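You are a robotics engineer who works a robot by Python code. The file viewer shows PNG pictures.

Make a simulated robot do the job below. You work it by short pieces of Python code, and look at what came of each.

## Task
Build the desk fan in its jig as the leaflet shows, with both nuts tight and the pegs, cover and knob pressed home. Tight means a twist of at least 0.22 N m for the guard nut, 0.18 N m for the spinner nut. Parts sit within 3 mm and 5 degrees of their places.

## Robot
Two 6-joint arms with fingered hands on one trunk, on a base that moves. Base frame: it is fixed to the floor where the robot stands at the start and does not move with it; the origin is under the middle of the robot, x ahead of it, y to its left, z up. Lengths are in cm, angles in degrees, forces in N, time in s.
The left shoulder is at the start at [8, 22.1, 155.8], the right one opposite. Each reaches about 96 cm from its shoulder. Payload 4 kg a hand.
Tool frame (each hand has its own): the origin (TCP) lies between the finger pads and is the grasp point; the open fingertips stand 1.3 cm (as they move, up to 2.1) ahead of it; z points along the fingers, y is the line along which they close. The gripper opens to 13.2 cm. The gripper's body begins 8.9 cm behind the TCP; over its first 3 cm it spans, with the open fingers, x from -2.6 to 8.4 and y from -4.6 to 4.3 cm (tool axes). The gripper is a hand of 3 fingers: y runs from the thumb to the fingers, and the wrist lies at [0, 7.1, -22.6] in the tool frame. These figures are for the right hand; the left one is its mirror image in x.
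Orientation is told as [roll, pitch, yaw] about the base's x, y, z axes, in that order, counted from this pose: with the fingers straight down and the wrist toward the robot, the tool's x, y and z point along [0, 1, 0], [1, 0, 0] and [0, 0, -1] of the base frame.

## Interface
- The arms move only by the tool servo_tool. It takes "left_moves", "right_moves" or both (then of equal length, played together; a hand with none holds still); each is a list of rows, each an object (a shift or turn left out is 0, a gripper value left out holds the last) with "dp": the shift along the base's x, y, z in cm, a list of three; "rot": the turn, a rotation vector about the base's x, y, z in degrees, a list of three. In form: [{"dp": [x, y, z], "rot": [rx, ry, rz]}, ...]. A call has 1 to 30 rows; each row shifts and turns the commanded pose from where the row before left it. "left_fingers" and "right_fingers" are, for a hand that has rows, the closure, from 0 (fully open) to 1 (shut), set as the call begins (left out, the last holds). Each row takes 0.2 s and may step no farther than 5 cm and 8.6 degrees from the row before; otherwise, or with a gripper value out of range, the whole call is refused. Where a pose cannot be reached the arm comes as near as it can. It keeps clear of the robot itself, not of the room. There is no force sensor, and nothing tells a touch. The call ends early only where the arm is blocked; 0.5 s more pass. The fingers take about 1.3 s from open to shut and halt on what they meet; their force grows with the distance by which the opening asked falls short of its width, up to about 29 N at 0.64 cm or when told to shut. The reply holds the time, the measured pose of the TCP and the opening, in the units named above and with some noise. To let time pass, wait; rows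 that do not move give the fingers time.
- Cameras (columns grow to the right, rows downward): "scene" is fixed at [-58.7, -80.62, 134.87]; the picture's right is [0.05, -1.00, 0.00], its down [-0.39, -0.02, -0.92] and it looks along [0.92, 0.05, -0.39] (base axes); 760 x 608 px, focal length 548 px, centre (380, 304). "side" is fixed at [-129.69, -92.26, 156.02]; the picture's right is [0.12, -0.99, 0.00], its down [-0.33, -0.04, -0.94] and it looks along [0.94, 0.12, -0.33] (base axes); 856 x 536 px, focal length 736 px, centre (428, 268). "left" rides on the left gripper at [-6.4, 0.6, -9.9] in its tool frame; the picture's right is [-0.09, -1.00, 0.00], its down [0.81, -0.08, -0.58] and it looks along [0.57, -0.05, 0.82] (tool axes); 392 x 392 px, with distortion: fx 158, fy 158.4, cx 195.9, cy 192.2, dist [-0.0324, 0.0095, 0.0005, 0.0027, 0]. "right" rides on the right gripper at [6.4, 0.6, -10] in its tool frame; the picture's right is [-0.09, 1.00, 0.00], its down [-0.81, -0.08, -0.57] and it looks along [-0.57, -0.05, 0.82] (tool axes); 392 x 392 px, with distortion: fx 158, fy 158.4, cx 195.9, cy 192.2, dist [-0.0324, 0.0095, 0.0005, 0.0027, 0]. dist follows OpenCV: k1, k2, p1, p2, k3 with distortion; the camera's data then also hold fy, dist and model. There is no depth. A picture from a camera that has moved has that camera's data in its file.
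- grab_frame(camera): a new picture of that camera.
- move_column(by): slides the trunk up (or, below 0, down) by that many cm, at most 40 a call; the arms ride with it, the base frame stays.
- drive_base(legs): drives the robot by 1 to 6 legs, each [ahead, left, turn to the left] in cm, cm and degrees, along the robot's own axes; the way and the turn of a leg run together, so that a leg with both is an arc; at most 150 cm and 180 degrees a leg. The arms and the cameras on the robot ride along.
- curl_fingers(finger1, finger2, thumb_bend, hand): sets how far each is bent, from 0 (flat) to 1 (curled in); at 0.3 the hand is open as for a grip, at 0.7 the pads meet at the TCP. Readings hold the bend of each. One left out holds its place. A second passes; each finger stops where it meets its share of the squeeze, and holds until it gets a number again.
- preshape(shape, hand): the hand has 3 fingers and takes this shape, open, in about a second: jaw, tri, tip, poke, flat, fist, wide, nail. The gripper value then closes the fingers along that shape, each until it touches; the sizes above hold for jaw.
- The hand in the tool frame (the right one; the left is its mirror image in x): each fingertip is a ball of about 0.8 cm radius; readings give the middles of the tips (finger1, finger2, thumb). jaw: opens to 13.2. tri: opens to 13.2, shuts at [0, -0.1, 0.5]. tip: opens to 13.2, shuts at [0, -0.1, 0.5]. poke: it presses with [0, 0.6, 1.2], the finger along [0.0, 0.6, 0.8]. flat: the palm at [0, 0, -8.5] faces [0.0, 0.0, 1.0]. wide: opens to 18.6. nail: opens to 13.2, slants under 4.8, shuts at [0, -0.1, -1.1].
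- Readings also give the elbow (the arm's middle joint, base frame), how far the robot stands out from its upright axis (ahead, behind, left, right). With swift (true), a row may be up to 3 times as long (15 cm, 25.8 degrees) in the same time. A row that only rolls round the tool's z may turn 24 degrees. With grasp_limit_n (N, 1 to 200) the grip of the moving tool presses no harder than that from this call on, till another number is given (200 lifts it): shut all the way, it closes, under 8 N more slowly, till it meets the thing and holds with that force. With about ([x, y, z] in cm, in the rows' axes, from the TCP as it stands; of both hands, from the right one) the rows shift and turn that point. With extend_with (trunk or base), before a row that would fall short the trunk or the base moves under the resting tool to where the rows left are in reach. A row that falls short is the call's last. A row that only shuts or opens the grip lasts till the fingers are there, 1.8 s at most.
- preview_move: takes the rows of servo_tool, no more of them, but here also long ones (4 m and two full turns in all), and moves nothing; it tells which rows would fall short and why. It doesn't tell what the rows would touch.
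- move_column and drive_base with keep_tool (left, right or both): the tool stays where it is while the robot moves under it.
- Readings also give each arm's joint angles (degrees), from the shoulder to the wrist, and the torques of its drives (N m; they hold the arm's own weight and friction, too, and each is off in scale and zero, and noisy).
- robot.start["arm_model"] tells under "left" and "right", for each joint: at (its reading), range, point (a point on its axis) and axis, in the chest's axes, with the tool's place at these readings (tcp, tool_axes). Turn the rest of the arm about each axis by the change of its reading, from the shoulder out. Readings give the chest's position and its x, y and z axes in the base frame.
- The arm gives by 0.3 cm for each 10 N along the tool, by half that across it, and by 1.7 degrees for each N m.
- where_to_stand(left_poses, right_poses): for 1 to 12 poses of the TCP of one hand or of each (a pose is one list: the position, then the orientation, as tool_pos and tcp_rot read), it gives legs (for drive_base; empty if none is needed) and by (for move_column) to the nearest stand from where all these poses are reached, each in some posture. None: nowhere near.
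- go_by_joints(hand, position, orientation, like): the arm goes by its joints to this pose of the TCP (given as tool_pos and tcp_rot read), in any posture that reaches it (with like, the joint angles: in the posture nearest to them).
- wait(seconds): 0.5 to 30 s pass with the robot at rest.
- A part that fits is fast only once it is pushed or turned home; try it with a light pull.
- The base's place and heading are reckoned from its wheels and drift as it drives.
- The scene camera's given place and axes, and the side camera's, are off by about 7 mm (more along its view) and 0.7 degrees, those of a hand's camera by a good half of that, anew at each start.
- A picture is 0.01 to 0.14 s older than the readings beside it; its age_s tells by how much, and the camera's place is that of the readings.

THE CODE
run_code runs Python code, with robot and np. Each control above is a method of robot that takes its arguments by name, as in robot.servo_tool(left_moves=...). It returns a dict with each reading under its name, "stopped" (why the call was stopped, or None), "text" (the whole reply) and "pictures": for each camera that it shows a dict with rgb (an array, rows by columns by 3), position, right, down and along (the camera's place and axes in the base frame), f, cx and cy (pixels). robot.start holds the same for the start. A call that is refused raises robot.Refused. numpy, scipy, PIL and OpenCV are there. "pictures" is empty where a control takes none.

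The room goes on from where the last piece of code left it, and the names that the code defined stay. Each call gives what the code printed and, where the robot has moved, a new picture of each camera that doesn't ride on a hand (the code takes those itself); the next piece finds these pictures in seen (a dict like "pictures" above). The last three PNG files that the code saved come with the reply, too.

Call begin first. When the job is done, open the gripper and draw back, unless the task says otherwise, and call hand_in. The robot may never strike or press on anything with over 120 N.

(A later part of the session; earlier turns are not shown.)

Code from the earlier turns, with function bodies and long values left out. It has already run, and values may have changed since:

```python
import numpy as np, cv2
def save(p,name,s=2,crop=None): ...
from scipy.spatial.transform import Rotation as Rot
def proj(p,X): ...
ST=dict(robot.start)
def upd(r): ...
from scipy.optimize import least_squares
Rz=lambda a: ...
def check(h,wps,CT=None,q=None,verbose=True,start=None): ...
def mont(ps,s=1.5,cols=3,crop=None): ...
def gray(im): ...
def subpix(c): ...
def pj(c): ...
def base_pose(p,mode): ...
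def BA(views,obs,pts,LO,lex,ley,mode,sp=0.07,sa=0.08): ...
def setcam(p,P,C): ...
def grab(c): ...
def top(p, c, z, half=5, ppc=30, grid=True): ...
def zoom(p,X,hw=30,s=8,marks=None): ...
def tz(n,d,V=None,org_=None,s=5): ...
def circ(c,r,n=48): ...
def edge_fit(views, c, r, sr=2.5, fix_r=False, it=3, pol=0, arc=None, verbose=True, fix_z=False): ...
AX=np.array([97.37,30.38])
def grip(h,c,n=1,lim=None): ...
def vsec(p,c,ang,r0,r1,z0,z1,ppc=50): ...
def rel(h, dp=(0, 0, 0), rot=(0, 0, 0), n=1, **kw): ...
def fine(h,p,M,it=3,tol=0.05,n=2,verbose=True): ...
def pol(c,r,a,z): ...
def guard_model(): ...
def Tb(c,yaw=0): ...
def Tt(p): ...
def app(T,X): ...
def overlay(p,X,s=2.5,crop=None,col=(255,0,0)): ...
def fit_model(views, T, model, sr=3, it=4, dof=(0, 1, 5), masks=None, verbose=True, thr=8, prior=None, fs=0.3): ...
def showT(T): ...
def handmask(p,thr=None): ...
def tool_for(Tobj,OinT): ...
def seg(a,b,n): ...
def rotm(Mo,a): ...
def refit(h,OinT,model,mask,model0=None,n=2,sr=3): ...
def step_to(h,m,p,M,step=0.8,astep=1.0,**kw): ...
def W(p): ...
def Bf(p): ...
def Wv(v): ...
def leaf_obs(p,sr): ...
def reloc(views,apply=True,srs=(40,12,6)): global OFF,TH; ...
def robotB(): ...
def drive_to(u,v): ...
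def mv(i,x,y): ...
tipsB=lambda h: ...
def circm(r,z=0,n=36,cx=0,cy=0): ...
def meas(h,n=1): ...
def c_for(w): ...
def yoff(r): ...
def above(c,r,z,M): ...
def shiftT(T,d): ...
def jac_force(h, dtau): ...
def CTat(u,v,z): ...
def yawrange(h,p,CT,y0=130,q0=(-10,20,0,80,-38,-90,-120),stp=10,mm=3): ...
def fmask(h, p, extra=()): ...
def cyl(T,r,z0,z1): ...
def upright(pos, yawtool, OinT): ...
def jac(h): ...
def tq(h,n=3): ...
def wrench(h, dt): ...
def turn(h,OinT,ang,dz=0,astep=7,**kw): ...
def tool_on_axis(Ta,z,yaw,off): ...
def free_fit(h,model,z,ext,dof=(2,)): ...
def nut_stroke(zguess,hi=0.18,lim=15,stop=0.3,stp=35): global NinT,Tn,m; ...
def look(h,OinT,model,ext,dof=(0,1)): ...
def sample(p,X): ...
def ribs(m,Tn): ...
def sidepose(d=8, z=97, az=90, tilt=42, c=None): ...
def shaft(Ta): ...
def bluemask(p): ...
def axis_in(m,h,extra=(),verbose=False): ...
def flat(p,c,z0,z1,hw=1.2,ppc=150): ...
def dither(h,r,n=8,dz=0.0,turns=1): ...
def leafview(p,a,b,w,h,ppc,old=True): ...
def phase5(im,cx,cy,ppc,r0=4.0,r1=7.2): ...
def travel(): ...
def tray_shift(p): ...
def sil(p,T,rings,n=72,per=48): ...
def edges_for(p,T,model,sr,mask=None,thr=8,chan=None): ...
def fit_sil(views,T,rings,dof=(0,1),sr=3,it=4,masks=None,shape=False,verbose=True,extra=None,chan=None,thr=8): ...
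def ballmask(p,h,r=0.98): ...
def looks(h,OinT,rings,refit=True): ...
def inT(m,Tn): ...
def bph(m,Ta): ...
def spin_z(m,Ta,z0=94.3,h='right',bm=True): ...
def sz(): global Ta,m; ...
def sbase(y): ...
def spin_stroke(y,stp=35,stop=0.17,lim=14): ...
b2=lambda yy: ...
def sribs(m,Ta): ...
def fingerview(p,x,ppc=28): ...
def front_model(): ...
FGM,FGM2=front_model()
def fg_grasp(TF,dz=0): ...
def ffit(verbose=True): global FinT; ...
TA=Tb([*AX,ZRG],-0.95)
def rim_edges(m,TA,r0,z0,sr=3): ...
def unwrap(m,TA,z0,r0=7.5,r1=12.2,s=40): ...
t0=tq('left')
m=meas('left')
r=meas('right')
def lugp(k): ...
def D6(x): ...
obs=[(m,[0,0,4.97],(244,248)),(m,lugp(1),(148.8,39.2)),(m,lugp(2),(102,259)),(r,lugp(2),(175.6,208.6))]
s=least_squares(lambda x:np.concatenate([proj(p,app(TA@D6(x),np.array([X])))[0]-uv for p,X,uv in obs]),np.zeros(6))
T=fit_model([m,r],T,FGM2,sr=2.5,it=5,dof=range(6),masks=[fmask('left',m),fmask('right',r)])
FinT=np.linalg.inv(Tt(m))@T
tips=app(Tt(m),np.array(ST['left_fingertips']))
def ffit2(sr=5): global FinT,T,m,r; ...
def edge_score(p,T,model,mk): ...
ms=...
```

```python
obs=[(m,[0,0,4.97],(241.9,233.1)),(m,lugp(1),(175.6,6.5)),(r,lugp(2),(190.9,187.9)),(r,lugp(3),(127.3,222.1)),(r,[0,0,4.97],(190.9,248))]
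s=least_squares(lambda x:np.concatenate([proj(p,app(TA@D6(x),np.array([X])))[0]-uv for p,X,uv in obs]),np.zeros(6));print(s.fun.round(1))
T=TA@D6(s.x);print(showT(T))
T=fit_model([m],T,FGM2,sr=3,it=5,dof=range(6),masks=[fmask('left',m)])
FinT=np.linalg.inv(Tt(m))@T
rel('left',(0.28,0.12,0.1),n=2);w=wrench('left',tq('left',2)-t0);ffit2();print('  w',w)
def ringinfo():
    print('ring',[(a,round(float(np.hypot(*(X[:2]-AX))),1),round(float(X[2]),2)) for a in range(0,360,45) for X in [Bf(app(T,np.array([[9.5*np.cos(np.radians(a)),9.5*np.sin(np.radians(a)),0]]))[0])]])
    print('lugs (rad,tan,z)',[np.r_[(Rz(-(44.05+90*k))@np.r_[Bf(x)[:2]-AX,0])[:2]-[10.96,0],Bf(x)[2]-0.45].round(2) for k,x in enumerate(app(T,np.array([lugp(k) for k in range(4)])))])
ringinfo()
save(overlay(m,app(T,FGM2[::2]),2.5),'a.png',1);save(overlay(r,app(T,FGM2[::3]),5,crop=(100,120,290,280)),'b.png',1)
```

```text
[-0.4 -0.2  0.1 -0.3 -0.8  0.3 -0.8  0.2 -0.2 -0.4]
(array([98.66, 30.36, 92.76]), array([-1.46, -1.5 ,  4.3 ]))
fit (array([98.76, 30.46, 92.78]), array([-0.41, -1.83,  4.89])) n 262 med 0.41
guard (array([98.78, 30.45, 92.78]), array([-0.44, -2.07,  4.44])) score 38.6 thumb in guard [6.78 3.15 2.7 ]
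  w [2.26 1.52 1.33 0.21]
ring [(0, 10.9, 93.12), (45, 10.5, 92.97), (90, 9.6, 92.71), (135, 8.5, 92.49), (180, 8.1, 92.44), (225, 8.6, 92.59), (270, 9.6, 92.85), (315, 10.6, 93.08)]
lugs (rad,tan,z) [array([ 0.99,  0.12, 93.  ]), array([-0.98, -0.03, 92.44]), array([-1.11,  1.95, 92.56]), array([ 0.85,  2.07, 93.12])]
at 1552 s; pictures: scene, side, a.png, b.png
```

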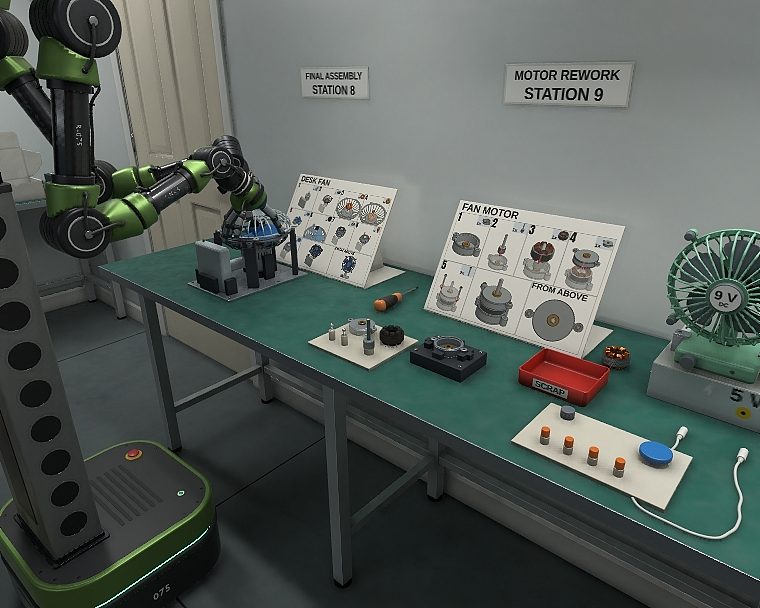

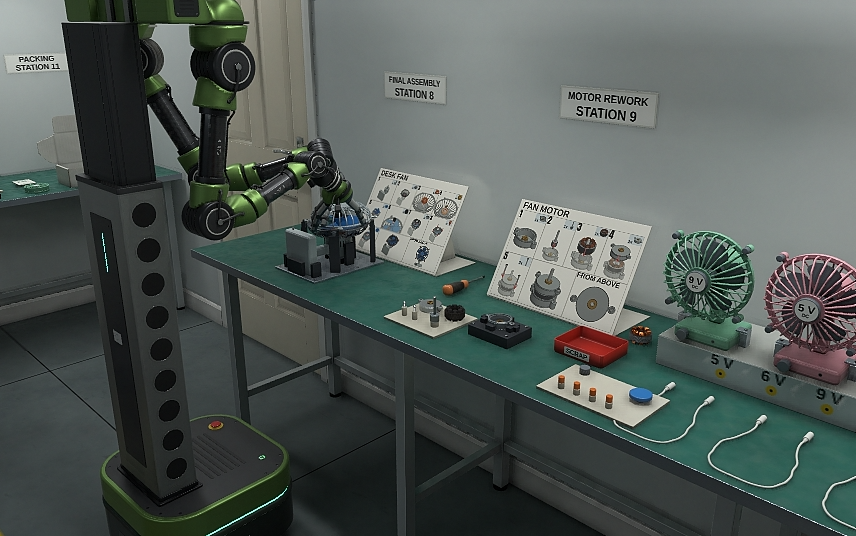

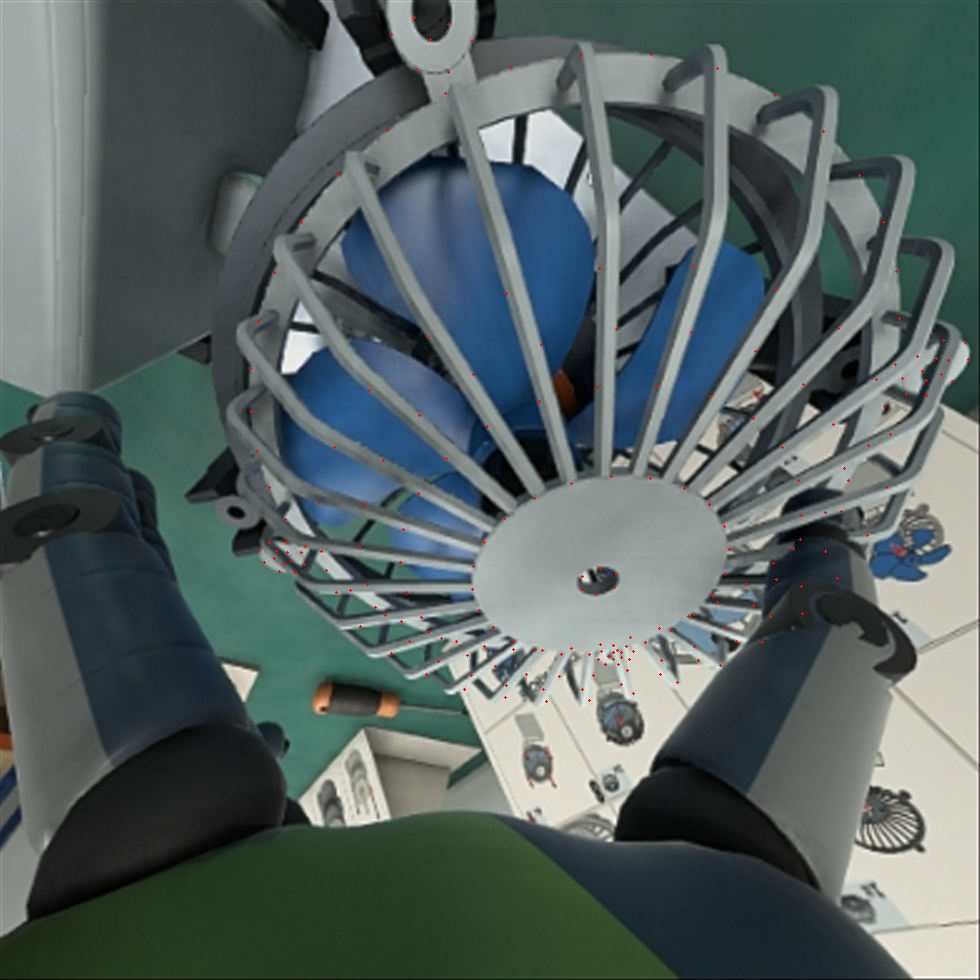

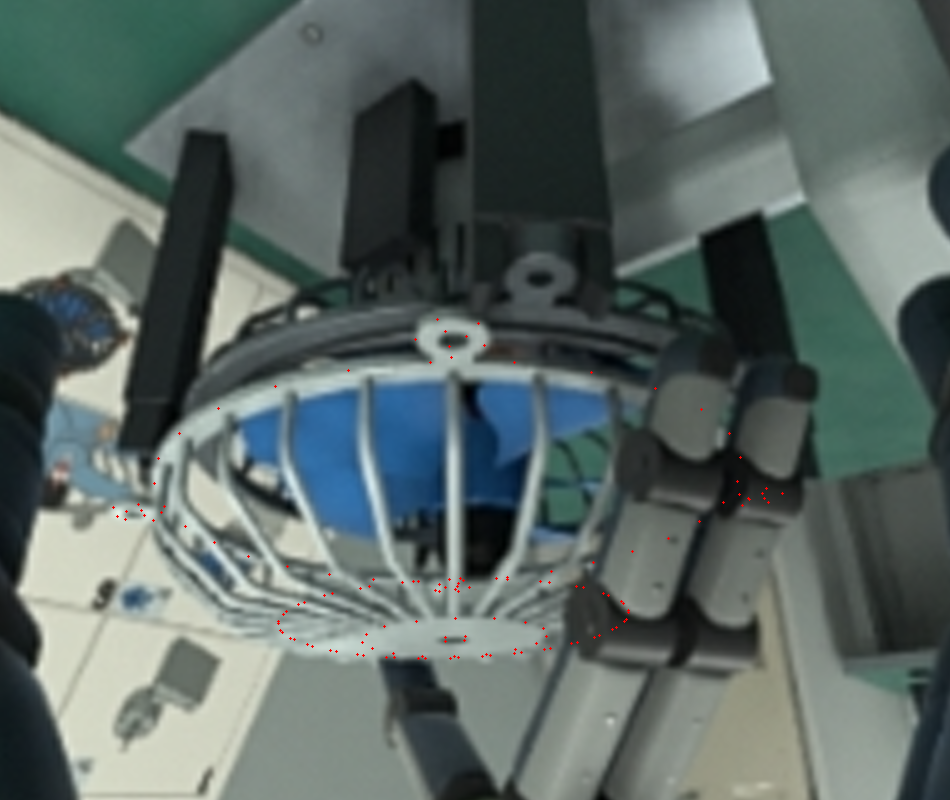

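```python
print(np.unique(np.c_[np.hypot(FGM[:,0],FGM[:,1]),FGM[:,2]].round(1),axis=0).tolist())
tips=app(Tt(m),np.array(ST['left_fingertips']));G=app(np.linalg.inv(T),tips);print(G.round(2),np.degrees(np.arctan2(G[:,1],G[:,0])).round(1),np.hypot(G[:,0],G[:,1]).round(2))
print(FinT.round(2),ST['left_bend'],ST['left_fingertips'])
# spoke profile: unwrap in the vertical plane of single spokes
def spoke_plane(p,T,a,s=50):
    rs=np.arange(2,12,1/s);zs=np.arange(6,-1,-1/s);R,Z=np.meshgrid(rs,zs)
    uv=proj(p,app(T,np.c_[(R*np.cos(np.radians(a))).ravel(),(R*np.sin(np.radians(a))).ravel(),Z.ravel()])).reshape(*R.shape,2).astype('f4')
    im=cv2.remap(np.ascontiguousarray(p['rgb']),uv[...,0],uv[...,1],cv2.INTER_CUBIC)
    for k in range(2,12): im[::10,int((k-2)*s)]=(255,0,0);cv2.putText(im,str(k),(int((k-2)*s),12),0,0.45,(255,255,0),1)
    for k in range(0,6): im[int((6-k)*s),::10]=(255,0,0);cv2.putText(im,str(k),(2,int((6-k)*s)),0,0.45,(255,255,0),1)
    cv2.putText(im,'%.1f'%a,(200,330),0,0.6,(255,255,0),2)
    return im
sp=45+np.arange(28)*360/28
save(mont([spoke_plane(m,T,sp[k]) for k in (0,1,2,11,12,13)],1,3),'a.png',1)
save(m,'b.png',7,crop=(270,150,392,290))
```

```text
[[0.4, 5.0], [3.0, 5.0], [9.8, 0.4], [9.9, 0.4], [10.1, 0.4], [10.2, 0.4], [10.4, 0.4], [10.6, 0.4], [10.7, 0.4], [10.8, 0.4], [10.9, 0.4], [11.0, 0.4], [11.1, 0.4], [11.2, 0.4], [11.3, 0.4], [11.6, 0.4], [11.7, 0.4], [11.8, 0.4]]
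[[-13.07  -2.96   2.06]
 [-12.21  -5.14   2.11]
 [  6.78   3.15   2.7 ]] [-167.2 -157.2   24.9] [13.4  13.25  7.48]
[[ 0.35 -0.94 -0.02  0.61]
 [-0.94 -0.35 -0.01 -2.91]
 [ 0.01  0.03 -1.    0.97]
 [ 0.    0.    0.    1.  ]] [0.01, 0.01, 0.15] [[-1.21, 10.34, -1.25], [1.13, 10.3, -1.35], [-0.04, -10.4, -1.61]]
at 1552 s; pictures: a.png, b.png
```

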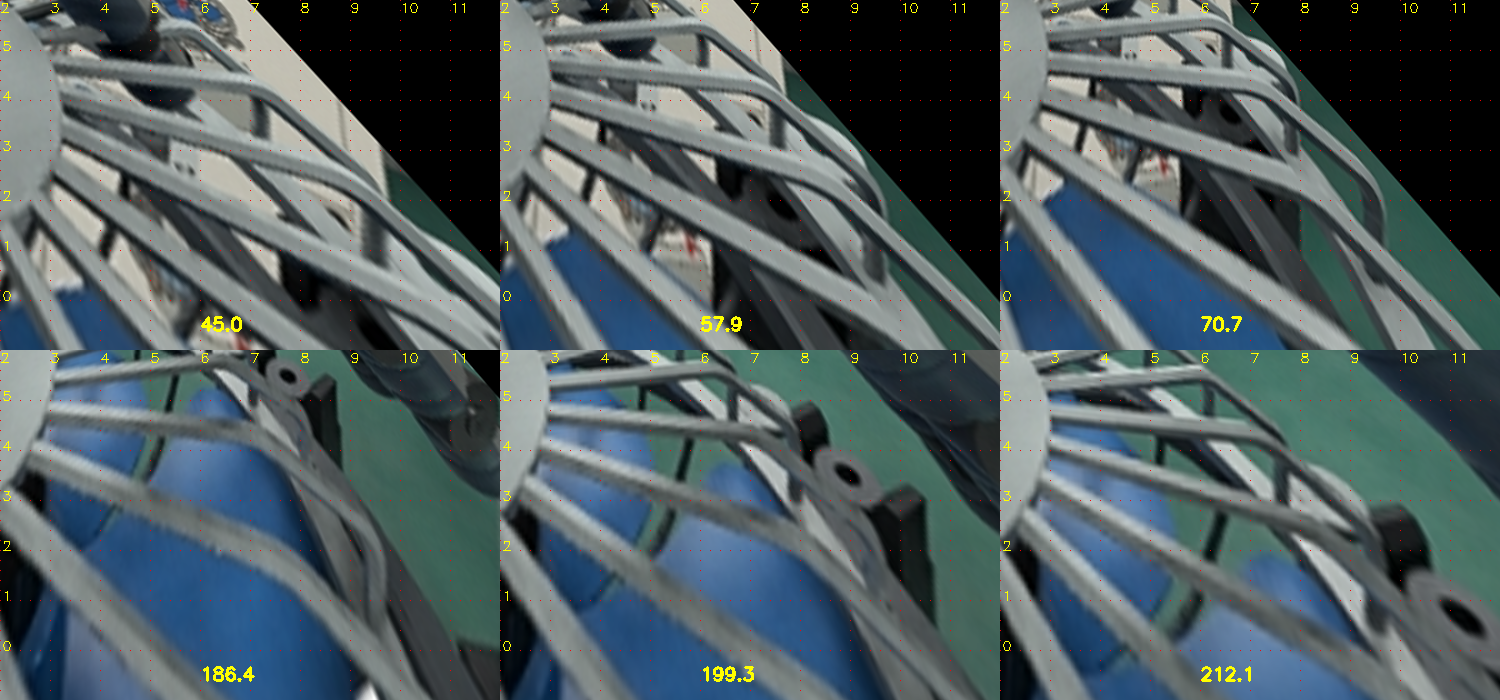

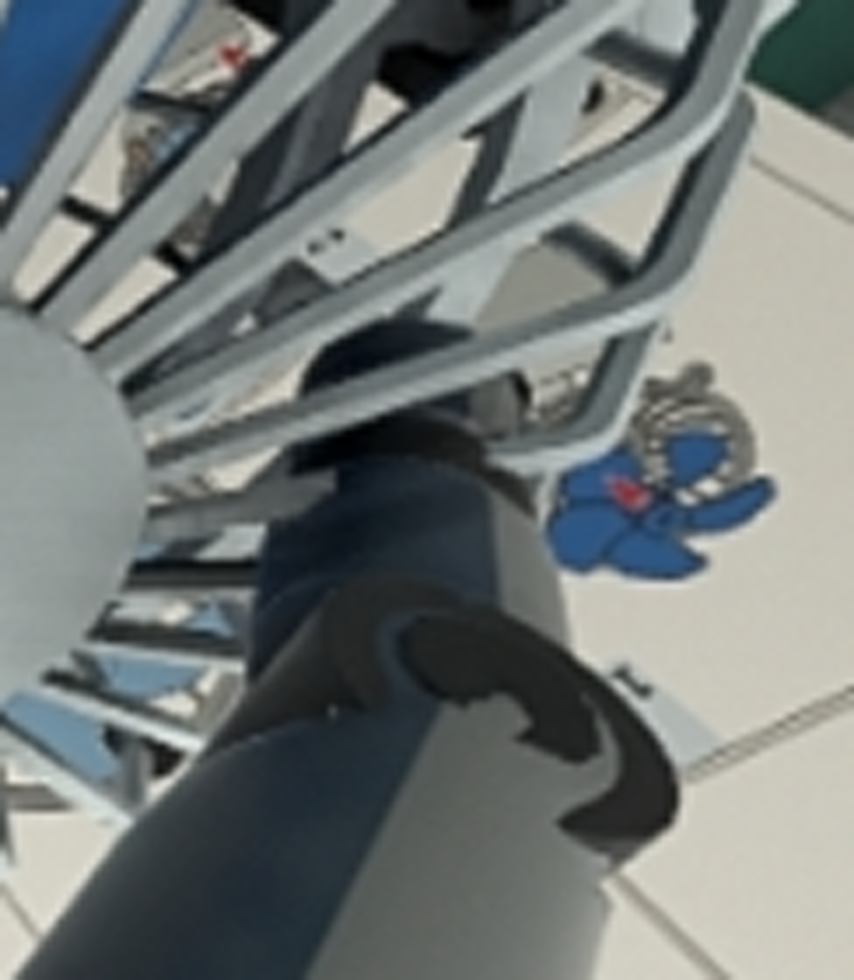

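```python
def hand_for(m,T,fy=7.5,fz=0.45,zg=1.7,ang=205.7):
    th=np.array(ST['left_fingertips'][2]);thw=app(Tt(m),th[None])[0]
    tgt=app(T,np.array([[10.4*np.cos(np.radians(ang)),10.4*np.sin(np.radians(ang)),zg]]))[0]
    a=np.array([0,fy,fz])-th;b=tgt-thw;print('span',np.linalg.norm(a).round(2),np.linalg.norm(b).round(2))
    x=np.cross(b,[0,0,-1.]);x/=np.linalg.norm(x);x*=np.sign(x@m['tM'][:,0])
    M=Rot.align_vectors([b/np.linalg.norm(b),x],[a/np.linalg.norm(a),[1,0,0]],weights=[100,1])[0].as_matrix()
    return thw-M@th,M
p,M=hand_for(m,T);print(Bf(p),Bf(m['tp']),Rot.from_matrix(M@m['tM'].T).as_rotvec(degrees=True))
step_to('left',m,p+Wv([0.1,0.05,0]),M,step=0.4,astep=1.0,grasp_limit_n=3)
w=wrench('left',tq('left',2)-t0);ffit2();print('  w',w);ringinfo();print(FinT.round(2))
P=app(np.linalg.inv(FinT),np.array([[-1.2,7.5,0.45],[1.17,7.5,0.45]]));print(np.degrees(np.arctan2(P[:,1],P[:,0]))%360,np.hypot(P[:,0],P[:,1]),P[:,2])
save(overlay(m,app(T,FGM2[::2]),2.5),'a.png',1);save(r,'b.png',5,crop=(100,120,290,280))
```

```text
span 18.02 17.9
[96.147 28.908 94.396] [95.844 29.766 93.614] [0.656 4.271 4.931]
guard (array([99.19, 30.28, 92.83]), array([ 0.77, -1.72,  6.61])) score 38.4 thumb in guard [6.43 3.02 2.3 ]
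  w [ 0.28  0.03 -0.85  0.05]
ring [(0, 11.3, 93.12), (45, 10.7, 93.12), (90, 9.4, 92.96), (135, 8.1, 92.72), (180, 7.7, 92.55), (225, 8.6, 92.54), (270, 10.0, 92.7), (315, 11.0, 92.94)]
lugs (rad,tan,z) [array([ 1.11,  0.1 , 93.17]), array([-1.45,  0.22, 92.7 ]), array([-1.33,  2.78, 92.5 ]), array([ 1.23,  2.66, 92.96])]
[[ 0.39 -0.92 -0.    0.3 ]
 [-0.92 -0.39  0.06 -3.38]
 [-0.06 -0.02 -1.    1.29]
 [ 0.    0.    0.    1.  ]]
[195.15  207.656] [10.909 10.841] [1.518 1.506]
at 1556 s; pictures: scene, side, a.png, b.png
```

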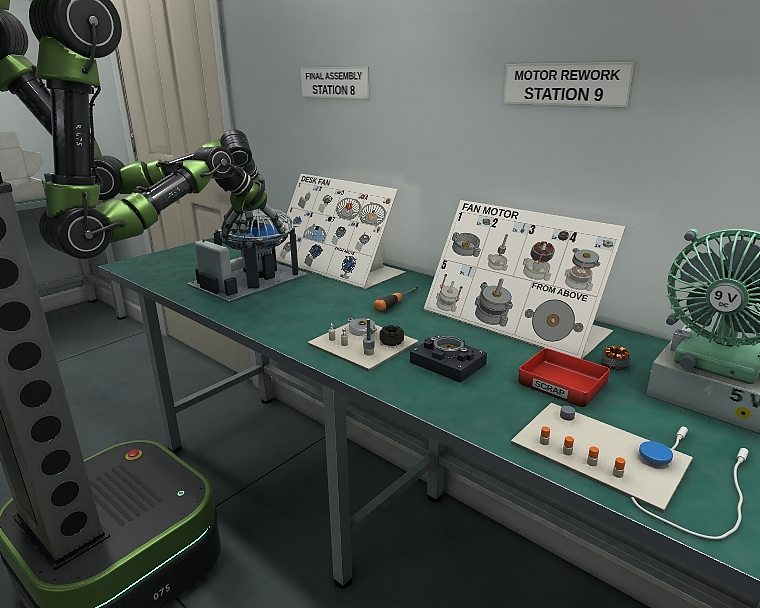

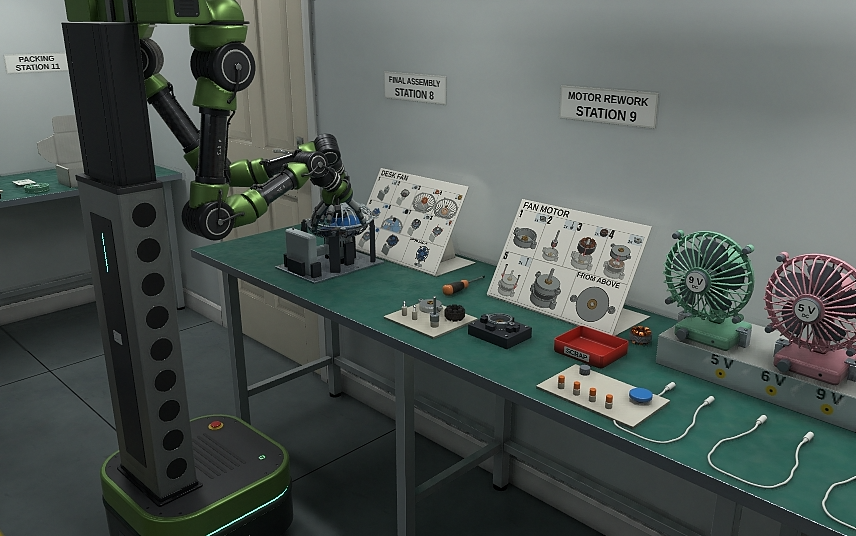

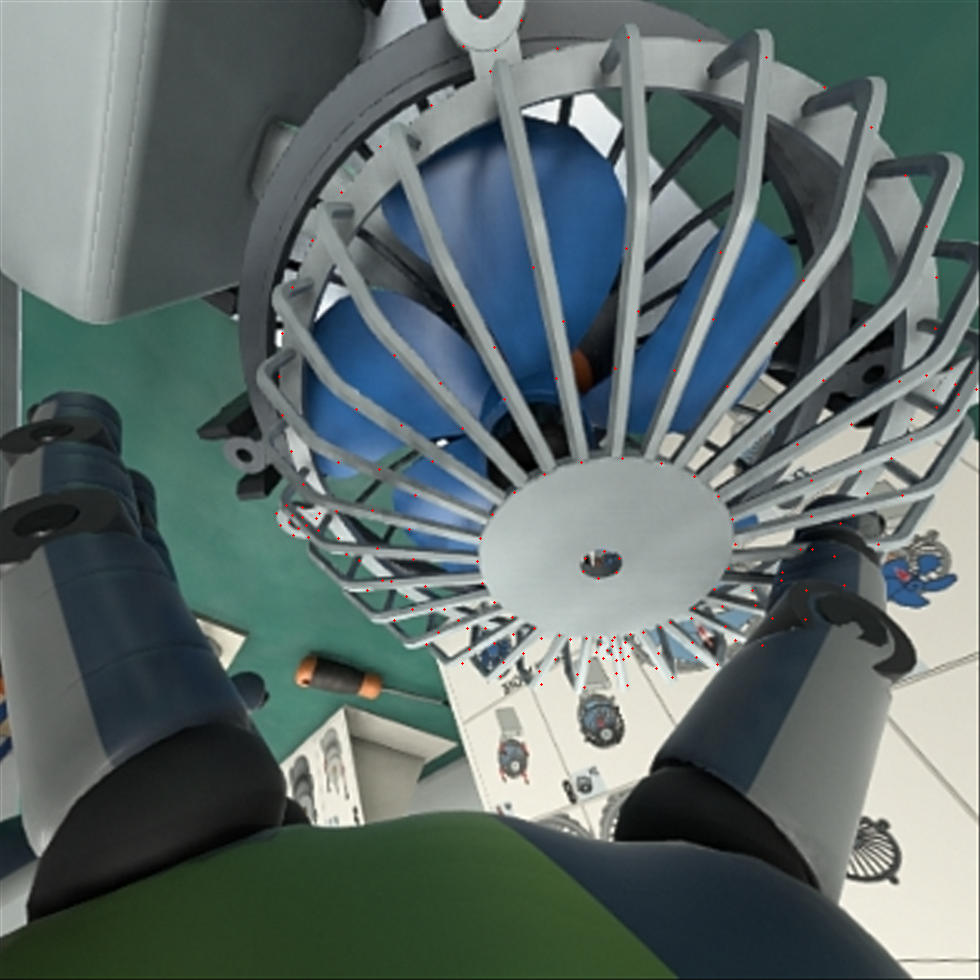

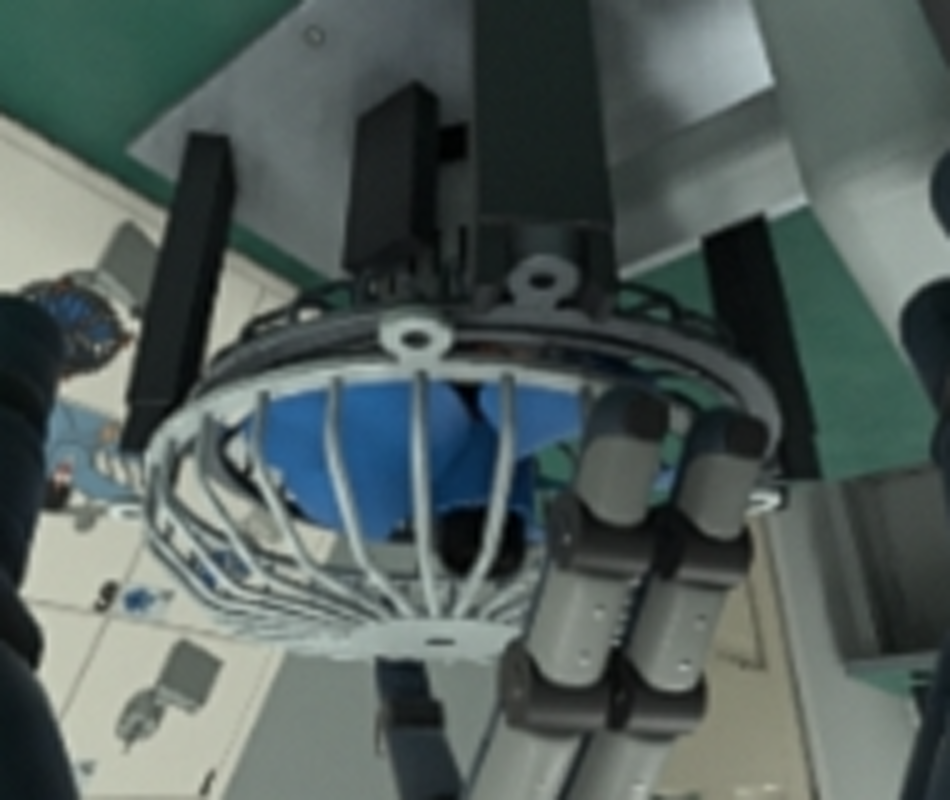

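```python
def fpred(fy=7.1,fz=0.55):
    P=app(np.linalg.inv(FinT),np.array([[-1.2,fy,fz],[1.17,fy,fz]]));a=np.degrees(np.arctan2(P[:,1],P[:,0]))%360;print('finger angles',a.round(1),np.hypot(P[:,0],P[:,1]).round(2),P[:,2].round(2));return a.mean()
def rot_about(h,m,X,rv,dp=(0,0,0),astep=0.8):
    Q=Rot.from_rotvec(Wv(rv),degrees=True).as_matrix();step_to(h,m,X+Q@(m['tp']-X)+Wv(dp),Q@m['tM'],step=0.4,astep=astep)
for i in range(3):
    a=fpred()
    if abs(a-205.7)<1.0: break
    Xw=app(T,np.array([[7*np.cos(np.radians(25.7)),7*np.sin(np.radians(25.7)),4.3]]))[0]
    rot_about('left',m,Xw,(0,0,np.clip((205.7-a)*0.7,-3,3)))
    w=wrench('left',tq('left',2)-t0);ffit2();print('  w',w)
fpred();ringinfo()
save(overlay(m,app(T,FGM2[::2]),2.5),'a.png',1)
```

```text
finger angles [194.9 207.8] [10.52 10.45] [1.39 1.38]
guard (array([99.22, 30.06, 92.93]), array([ 1.14, -1.61,  8.61])) score 39.8 thumb in guard [6.5  3.   2.53]
  w [ 0.45 -0.05 -1.38  0.05]
finger angles [196.3 209.3] [10.44 10.4 ] [1.47 1.48]
guard (array([99.37, 29.96, 92.89]), array([ 1.3 , -1.24,  9.  ])) score 38.6 thumb in guard [6.5  3.05 2.52]
  w [ 0.47  0.19 -1.33  0.07]
finger angles [198.9 212. ] [10.4 10.4] [1.4  1.42]
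finger angles [198.9 212. ] [10.4 10.4] [1.4  1.42]
ring [(0, 11.4, 93.1), (45, 10.5, 93.19), (90, 9.0, 93.11), (135, 7.7, 92.9), (180, 7.6, 92.69), (225, 8.9, 92.6), (270, 10.4, 92.68), (315, 11.4, 92.89)]
lugs (rad,tan,z) [array([ 0.95,  0.2 , 93.24]), array([-1.87,  0.77, 92.9 ]), array([-1.31,  3.59, 92.55]), array([ 1.52,  3.02, 92.88])]
at 1563 s; pictures: scene, side, a.png
```

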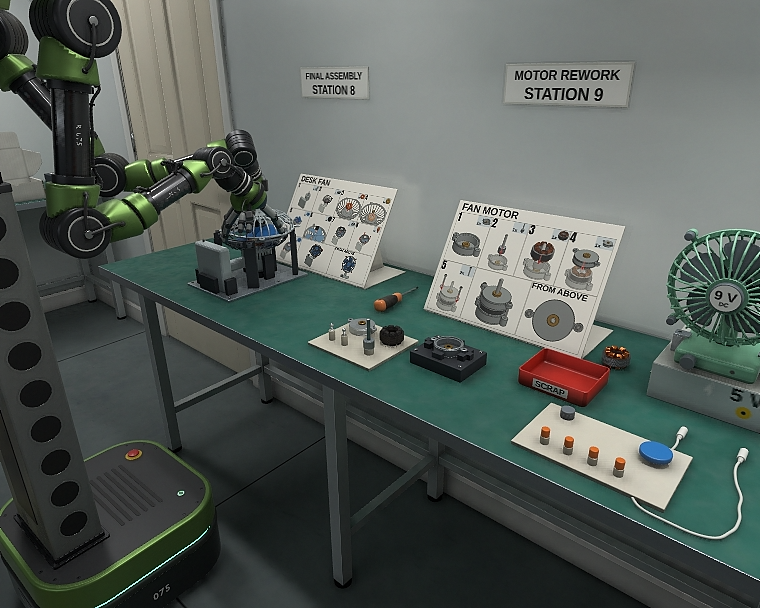

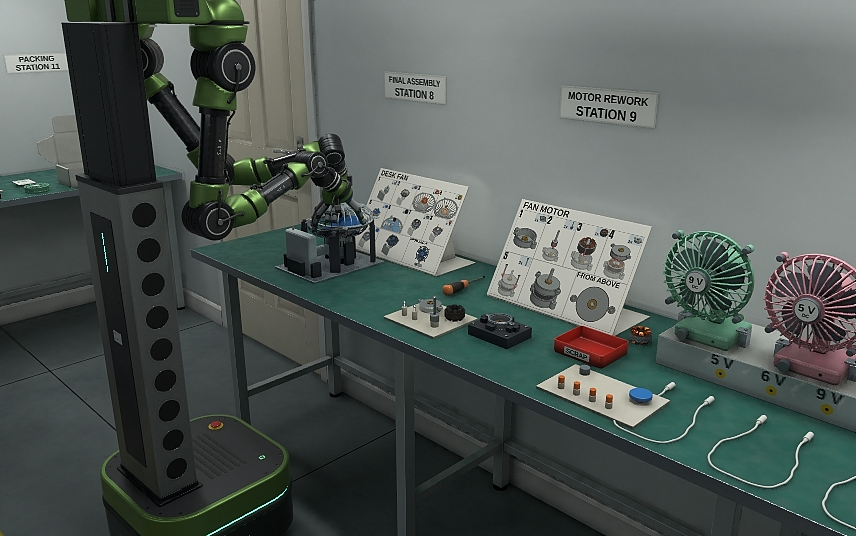

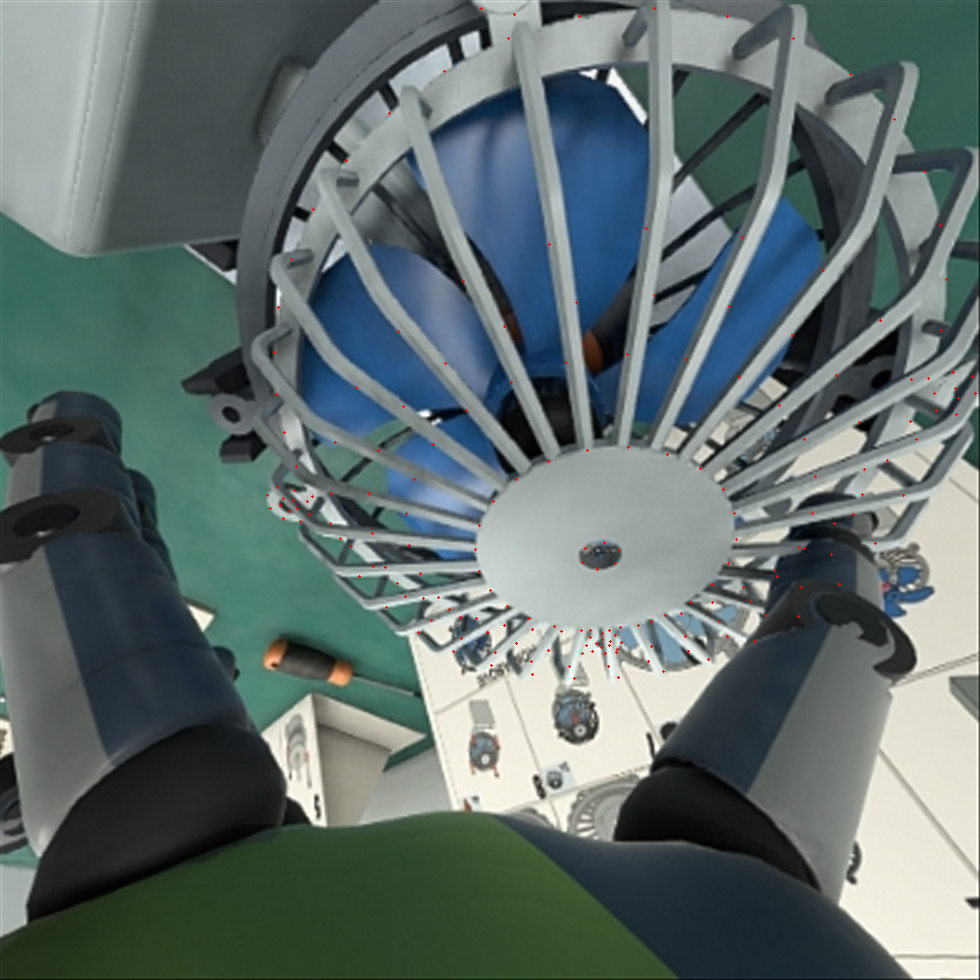

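```python
for b in (0.2,0.28,0.32):
    upd(robot.curl_fingers(finger1=b,finger2=b,hand='left'));ffit2()
    tips=app(Tt(m),np.array(ST['left_fingertips']));G=app(np.linalg.inv(T),tips);print(b,ST['left_bend'],ST['left_fingertips'],(np.degrees(np.arctan2(G[:,1],G[:,0]))%360).round(1),np.hypot(G[:,0],G[:,1]).round(2),G[:,2].round(2))
    if np.hypot(G[:2,0],G[:2,1]).max()<10.5: break
save(m,'a.png',2.5);save(r,'b.png',5,crop=(100,120,290,280))
```

```text
guard (array([99.41, 29.94, 92.91]), array([ 0.98, -1.37, 12.63])) score 30.6 thumb in guard [6.56 2.71 2.44]
0.2 [0.21, 0.16, 0.18] [[-1.2, 8.24, 0.29], [1.21, 8.81, -0.16], [-0.05, -10.26, -1.55]] [195.8 207.5  22.4] [11.54 12.08  7.1 ] [1.71 2.21 2.44]
guard (array([99.4 , 29.94, 92.91]), array([ 0.97, -1.34, 12.59])) score 30.9 thumb in guard [6.57 2.71 2.45]
0.28 [0.2, 0.22, 0.18] [[-1.15, 8.4, 0.16], [1.24, 8.2, 0.22], [-0.05, -10.26, -1.55]] [196.1 207.9  22.5] [11.68 11.49  7.1 ] [1.84 1.79 2.45]
guard (array([99.4 , 29.94, 92.91]), array([ 0.97, -1.3 , 12.6 ])) score 29.9 thumb in guard [6.57 2.71 2.45]
0.32 [0.28, 0.28, 0.18] [[-1.15, 7.58, 0.39], [1.16, 7.6, 0.42], [-0.05, -10.26, -1.55]] [195.7 207.9  22.5] [10.88 10.9   7.1 ] [1.55 1.54 2.45]
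at 1570 s; pictures: scene, side, a.png, b.png
```

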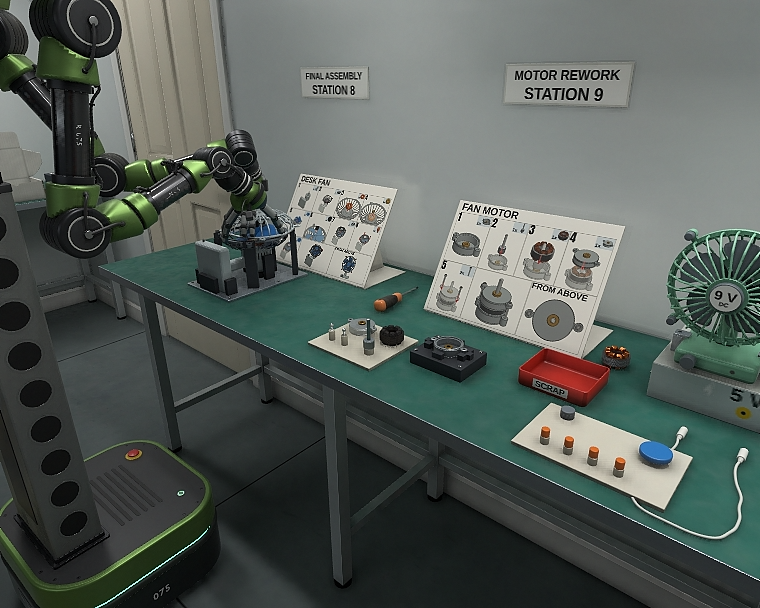

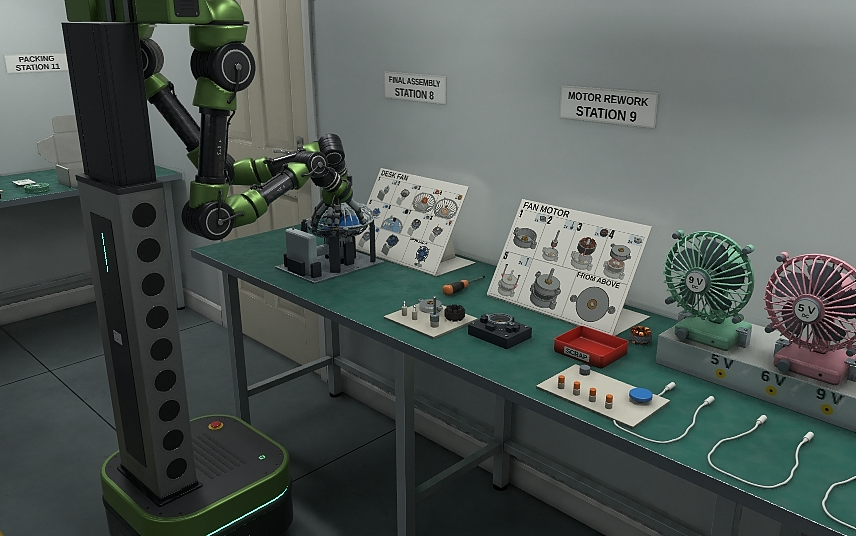

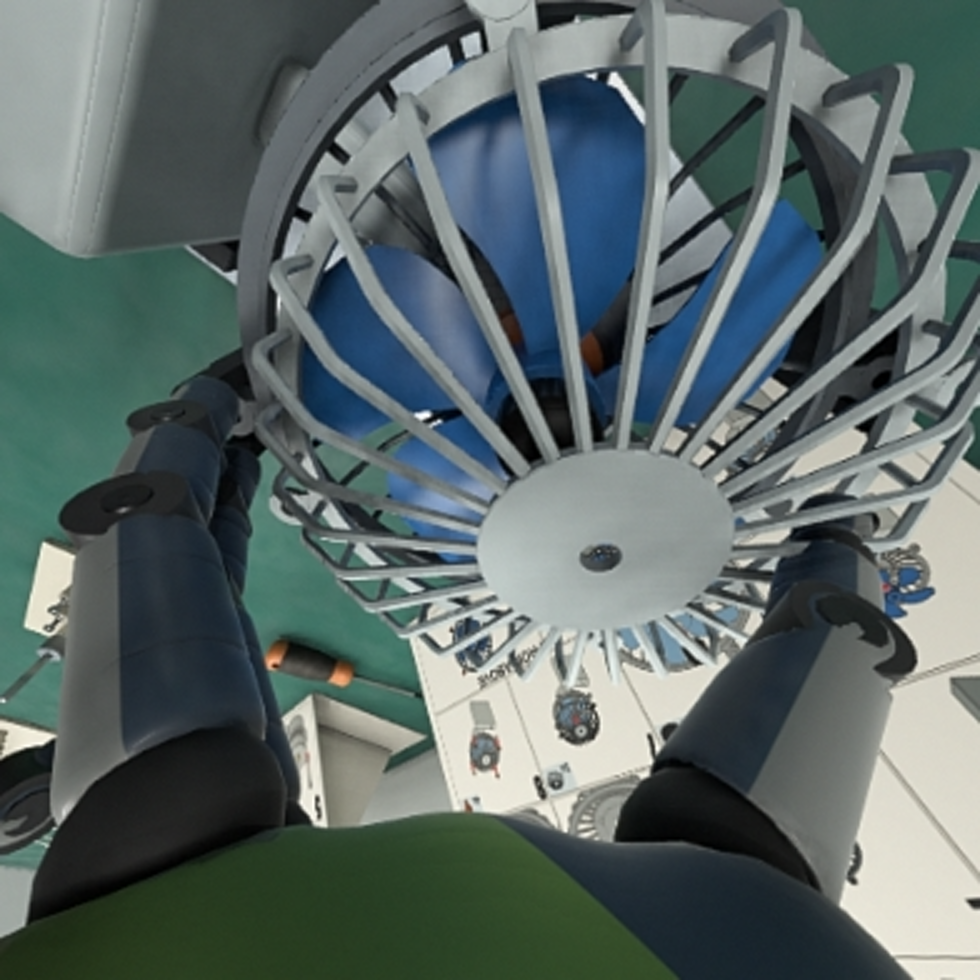

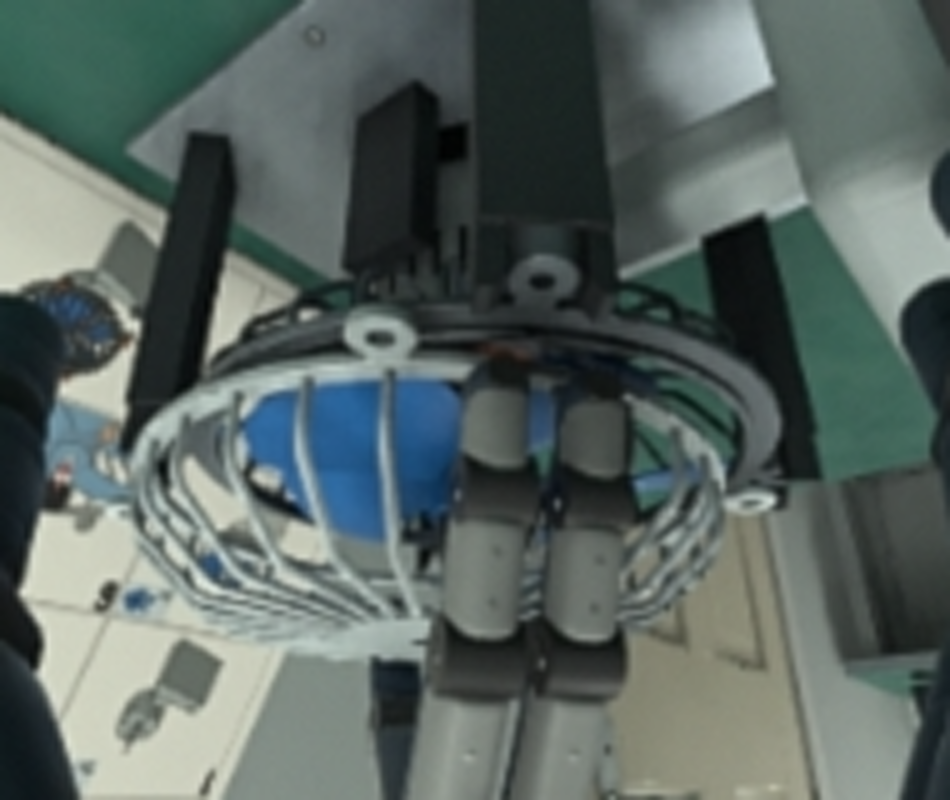

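```python
def ffit2(verbose=True):
    global FinT,T,m,r
    m=meas('left');r=meas('right');mk=[fmask('left',m),fmask('right',r)]
    best=None
    for T0 in (T,Tt(m)@FinT):
      for sr in (7,3):
        try: T1=fit_model([m],T0,FGM,sr=sr,it=5,dof=range(6) if sr<5 else range(5),masks=mk[:1],verbose=False)
        except Exception as e: continue
        ys=np.arange(-6,6.1,0.5);sc=[edge_score(m,T1@D6([0,0,0,0,0,y]),FGM2,mk[0]) for y in ys];T1=T1@D6([0,0,0,0,0,ys[np.argmax(sc)]])
        T1=fit_model([m],T1,FGM2,sr=2,it=4,dof=range(6),masks=mk[:1],verbose=False)
        sc=edge_score(m,T1,FGM2,mk[0])
        if best is None or sc>best[0]: best=(sc,T1)
    T=best[1];FinT=np.linalg.inv(Tt(m))@T
    G=app(np.linalg.inv(FinT),np.array(ST['left_fingertips']))
    if verbose: print('guard',showT(T),'score %.1f'%best[0],'tips ang',(np.degrees(np.arctan2(G[:,1],G[:,0]))%360).round(1),'r',np.hypot(G[:,0],G[:,1]).round(2),'z',G[:,2].round(2),ST['left_bend'])
    return G
G=ffit2()
if abs((np.degrees(np.arctan2(G[:2,1],G[:2,0]))%360).mean()-205.7)<2:
    for b in (0.36,0.39):
        upd(robot.curl_fingers(finger1=b,finger2=b,hand='left'));G=ffit2()
save(overlay(m,app(T,FGM2[::2]),2.5),'a.png',1)
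```

```text
guard (array([99.38, 29.92, 92.9 ]), array([ 1.32, -1.2 ,  9.43])) score 36.5 tips ang [198.8 211.1  25.8] r [10.86 10.42  7.13] z [1.58 1.4  2.46] [0.28, 0.31, 0.18]
guard (array([99.41, 29.94, 92.91]), array([ 1.38, -1.18,  9.56])) score 37.6 tips ang [198.  210.7  25.7] r [10.48 10.33  7.09] z [1.37 1.43 2.45] [0.32, 0.32, 0.18]
guard (array([99.42, 29.94, 92.91]), array([ 1.41, -1.12,  9.62])) score 36.4 tips ang [197.9 211.3  25.7] r [10.48 10.33  7.08] z [1.35 1.55 2.45] [0.32, 0.32, 0.18]
at 1576 s; pictures: scene, side, a.png
```

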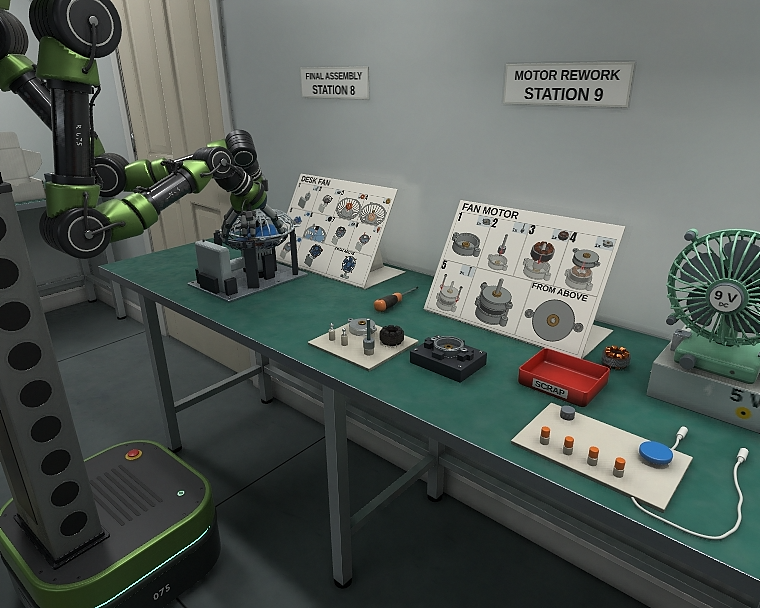

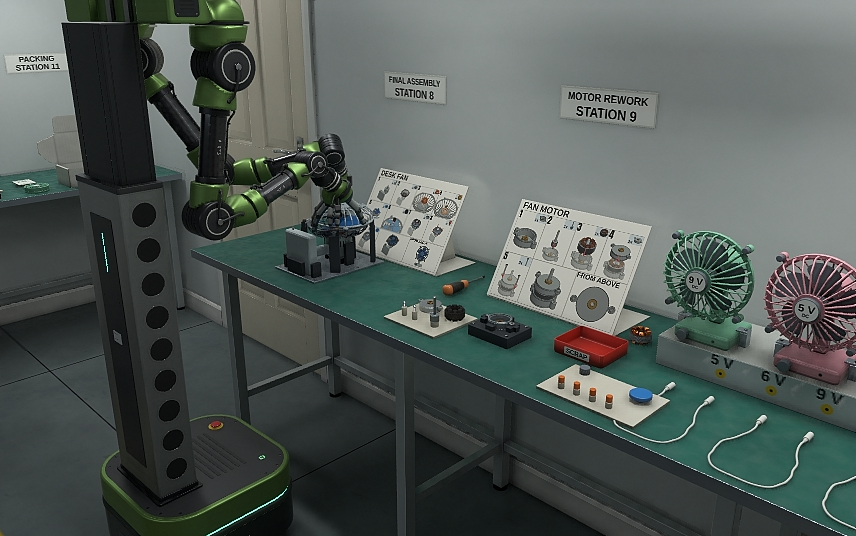

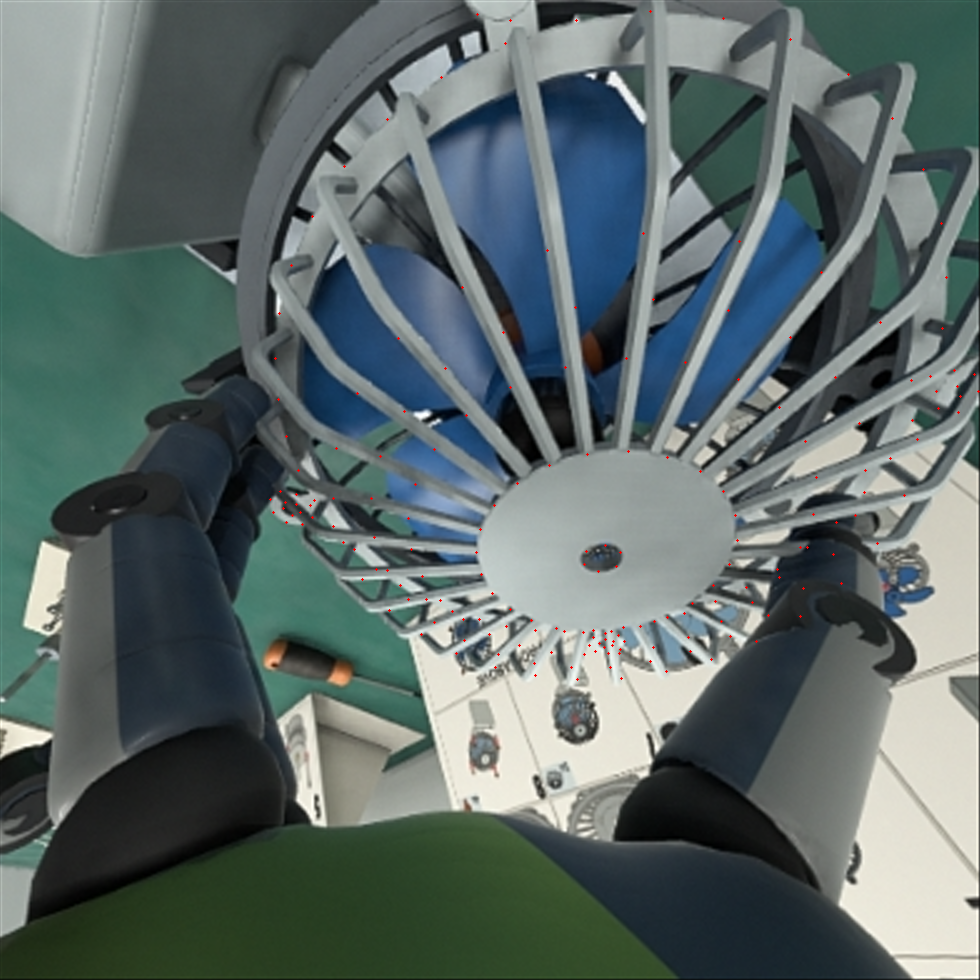

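```python
for i in range(2):
    rel('left',(0,0,0.55),n=3);G=ffit2();print('   w',wrench('left',tq('left',2)-t0))
ringinfo()
p,M=tool_for(Tb([*AX,92.0],-0.95),FinT);print(check('left',[(p,M)],verbose=False))
save(mont([overlay(m,app(T,FGM2[::2]),1.6),cv2.resize(r['rgb'][110:300,90:280],(627,627),interpolation=cv2.INTER_CUBIC)],1,2),'a.png',1)
```

```text
guard (array([99.35, 29.94, 93.42]), array([ 0.35, -1.74,  9.39])) score 36.7 tips ang [197.9 211.2  26. ] r [10.49 10.33  7.08] z [1.41 1.55 2.44] [0.32, 0.32, 0.18]
   w [ 0.64 -0.11 -1.47  0.02]
guard (array([99.39, 29.85, 93.97]), array([ 0.34, -1.71,  9.41])) score 34.8 tips ang [197.9 211.3  26. ] r [10.49 10.33  7.08] z [1.4  1.54 2.44] [0.32, 0.32, 0.18]
   w [ 0.76  0.09 -1.43 -0.  ]
ring [(0, 11.4, 94.25), (45, 10.4, 94.21), (90, 8.9, 94.02), (135, 7.6, 93.81), (180, 7.6, 93.68), (225, 9.0, 93.73), (270, 10.5, 93.91), (315, 11.5, 94.13)]
lugs (rad,tan,z) [array([ 0.87,  0.19, 94.24]), array([-1.97,  0.9 , 93.78]), array([-1.26,  3.75, 93.69]), array([ 1.59,  3.03, 94.15])]
(np.float64(4.7199858008274075e-14), np.float64(24.17981862907797))
at 1582 s; pictures: scene, side, a.png
```

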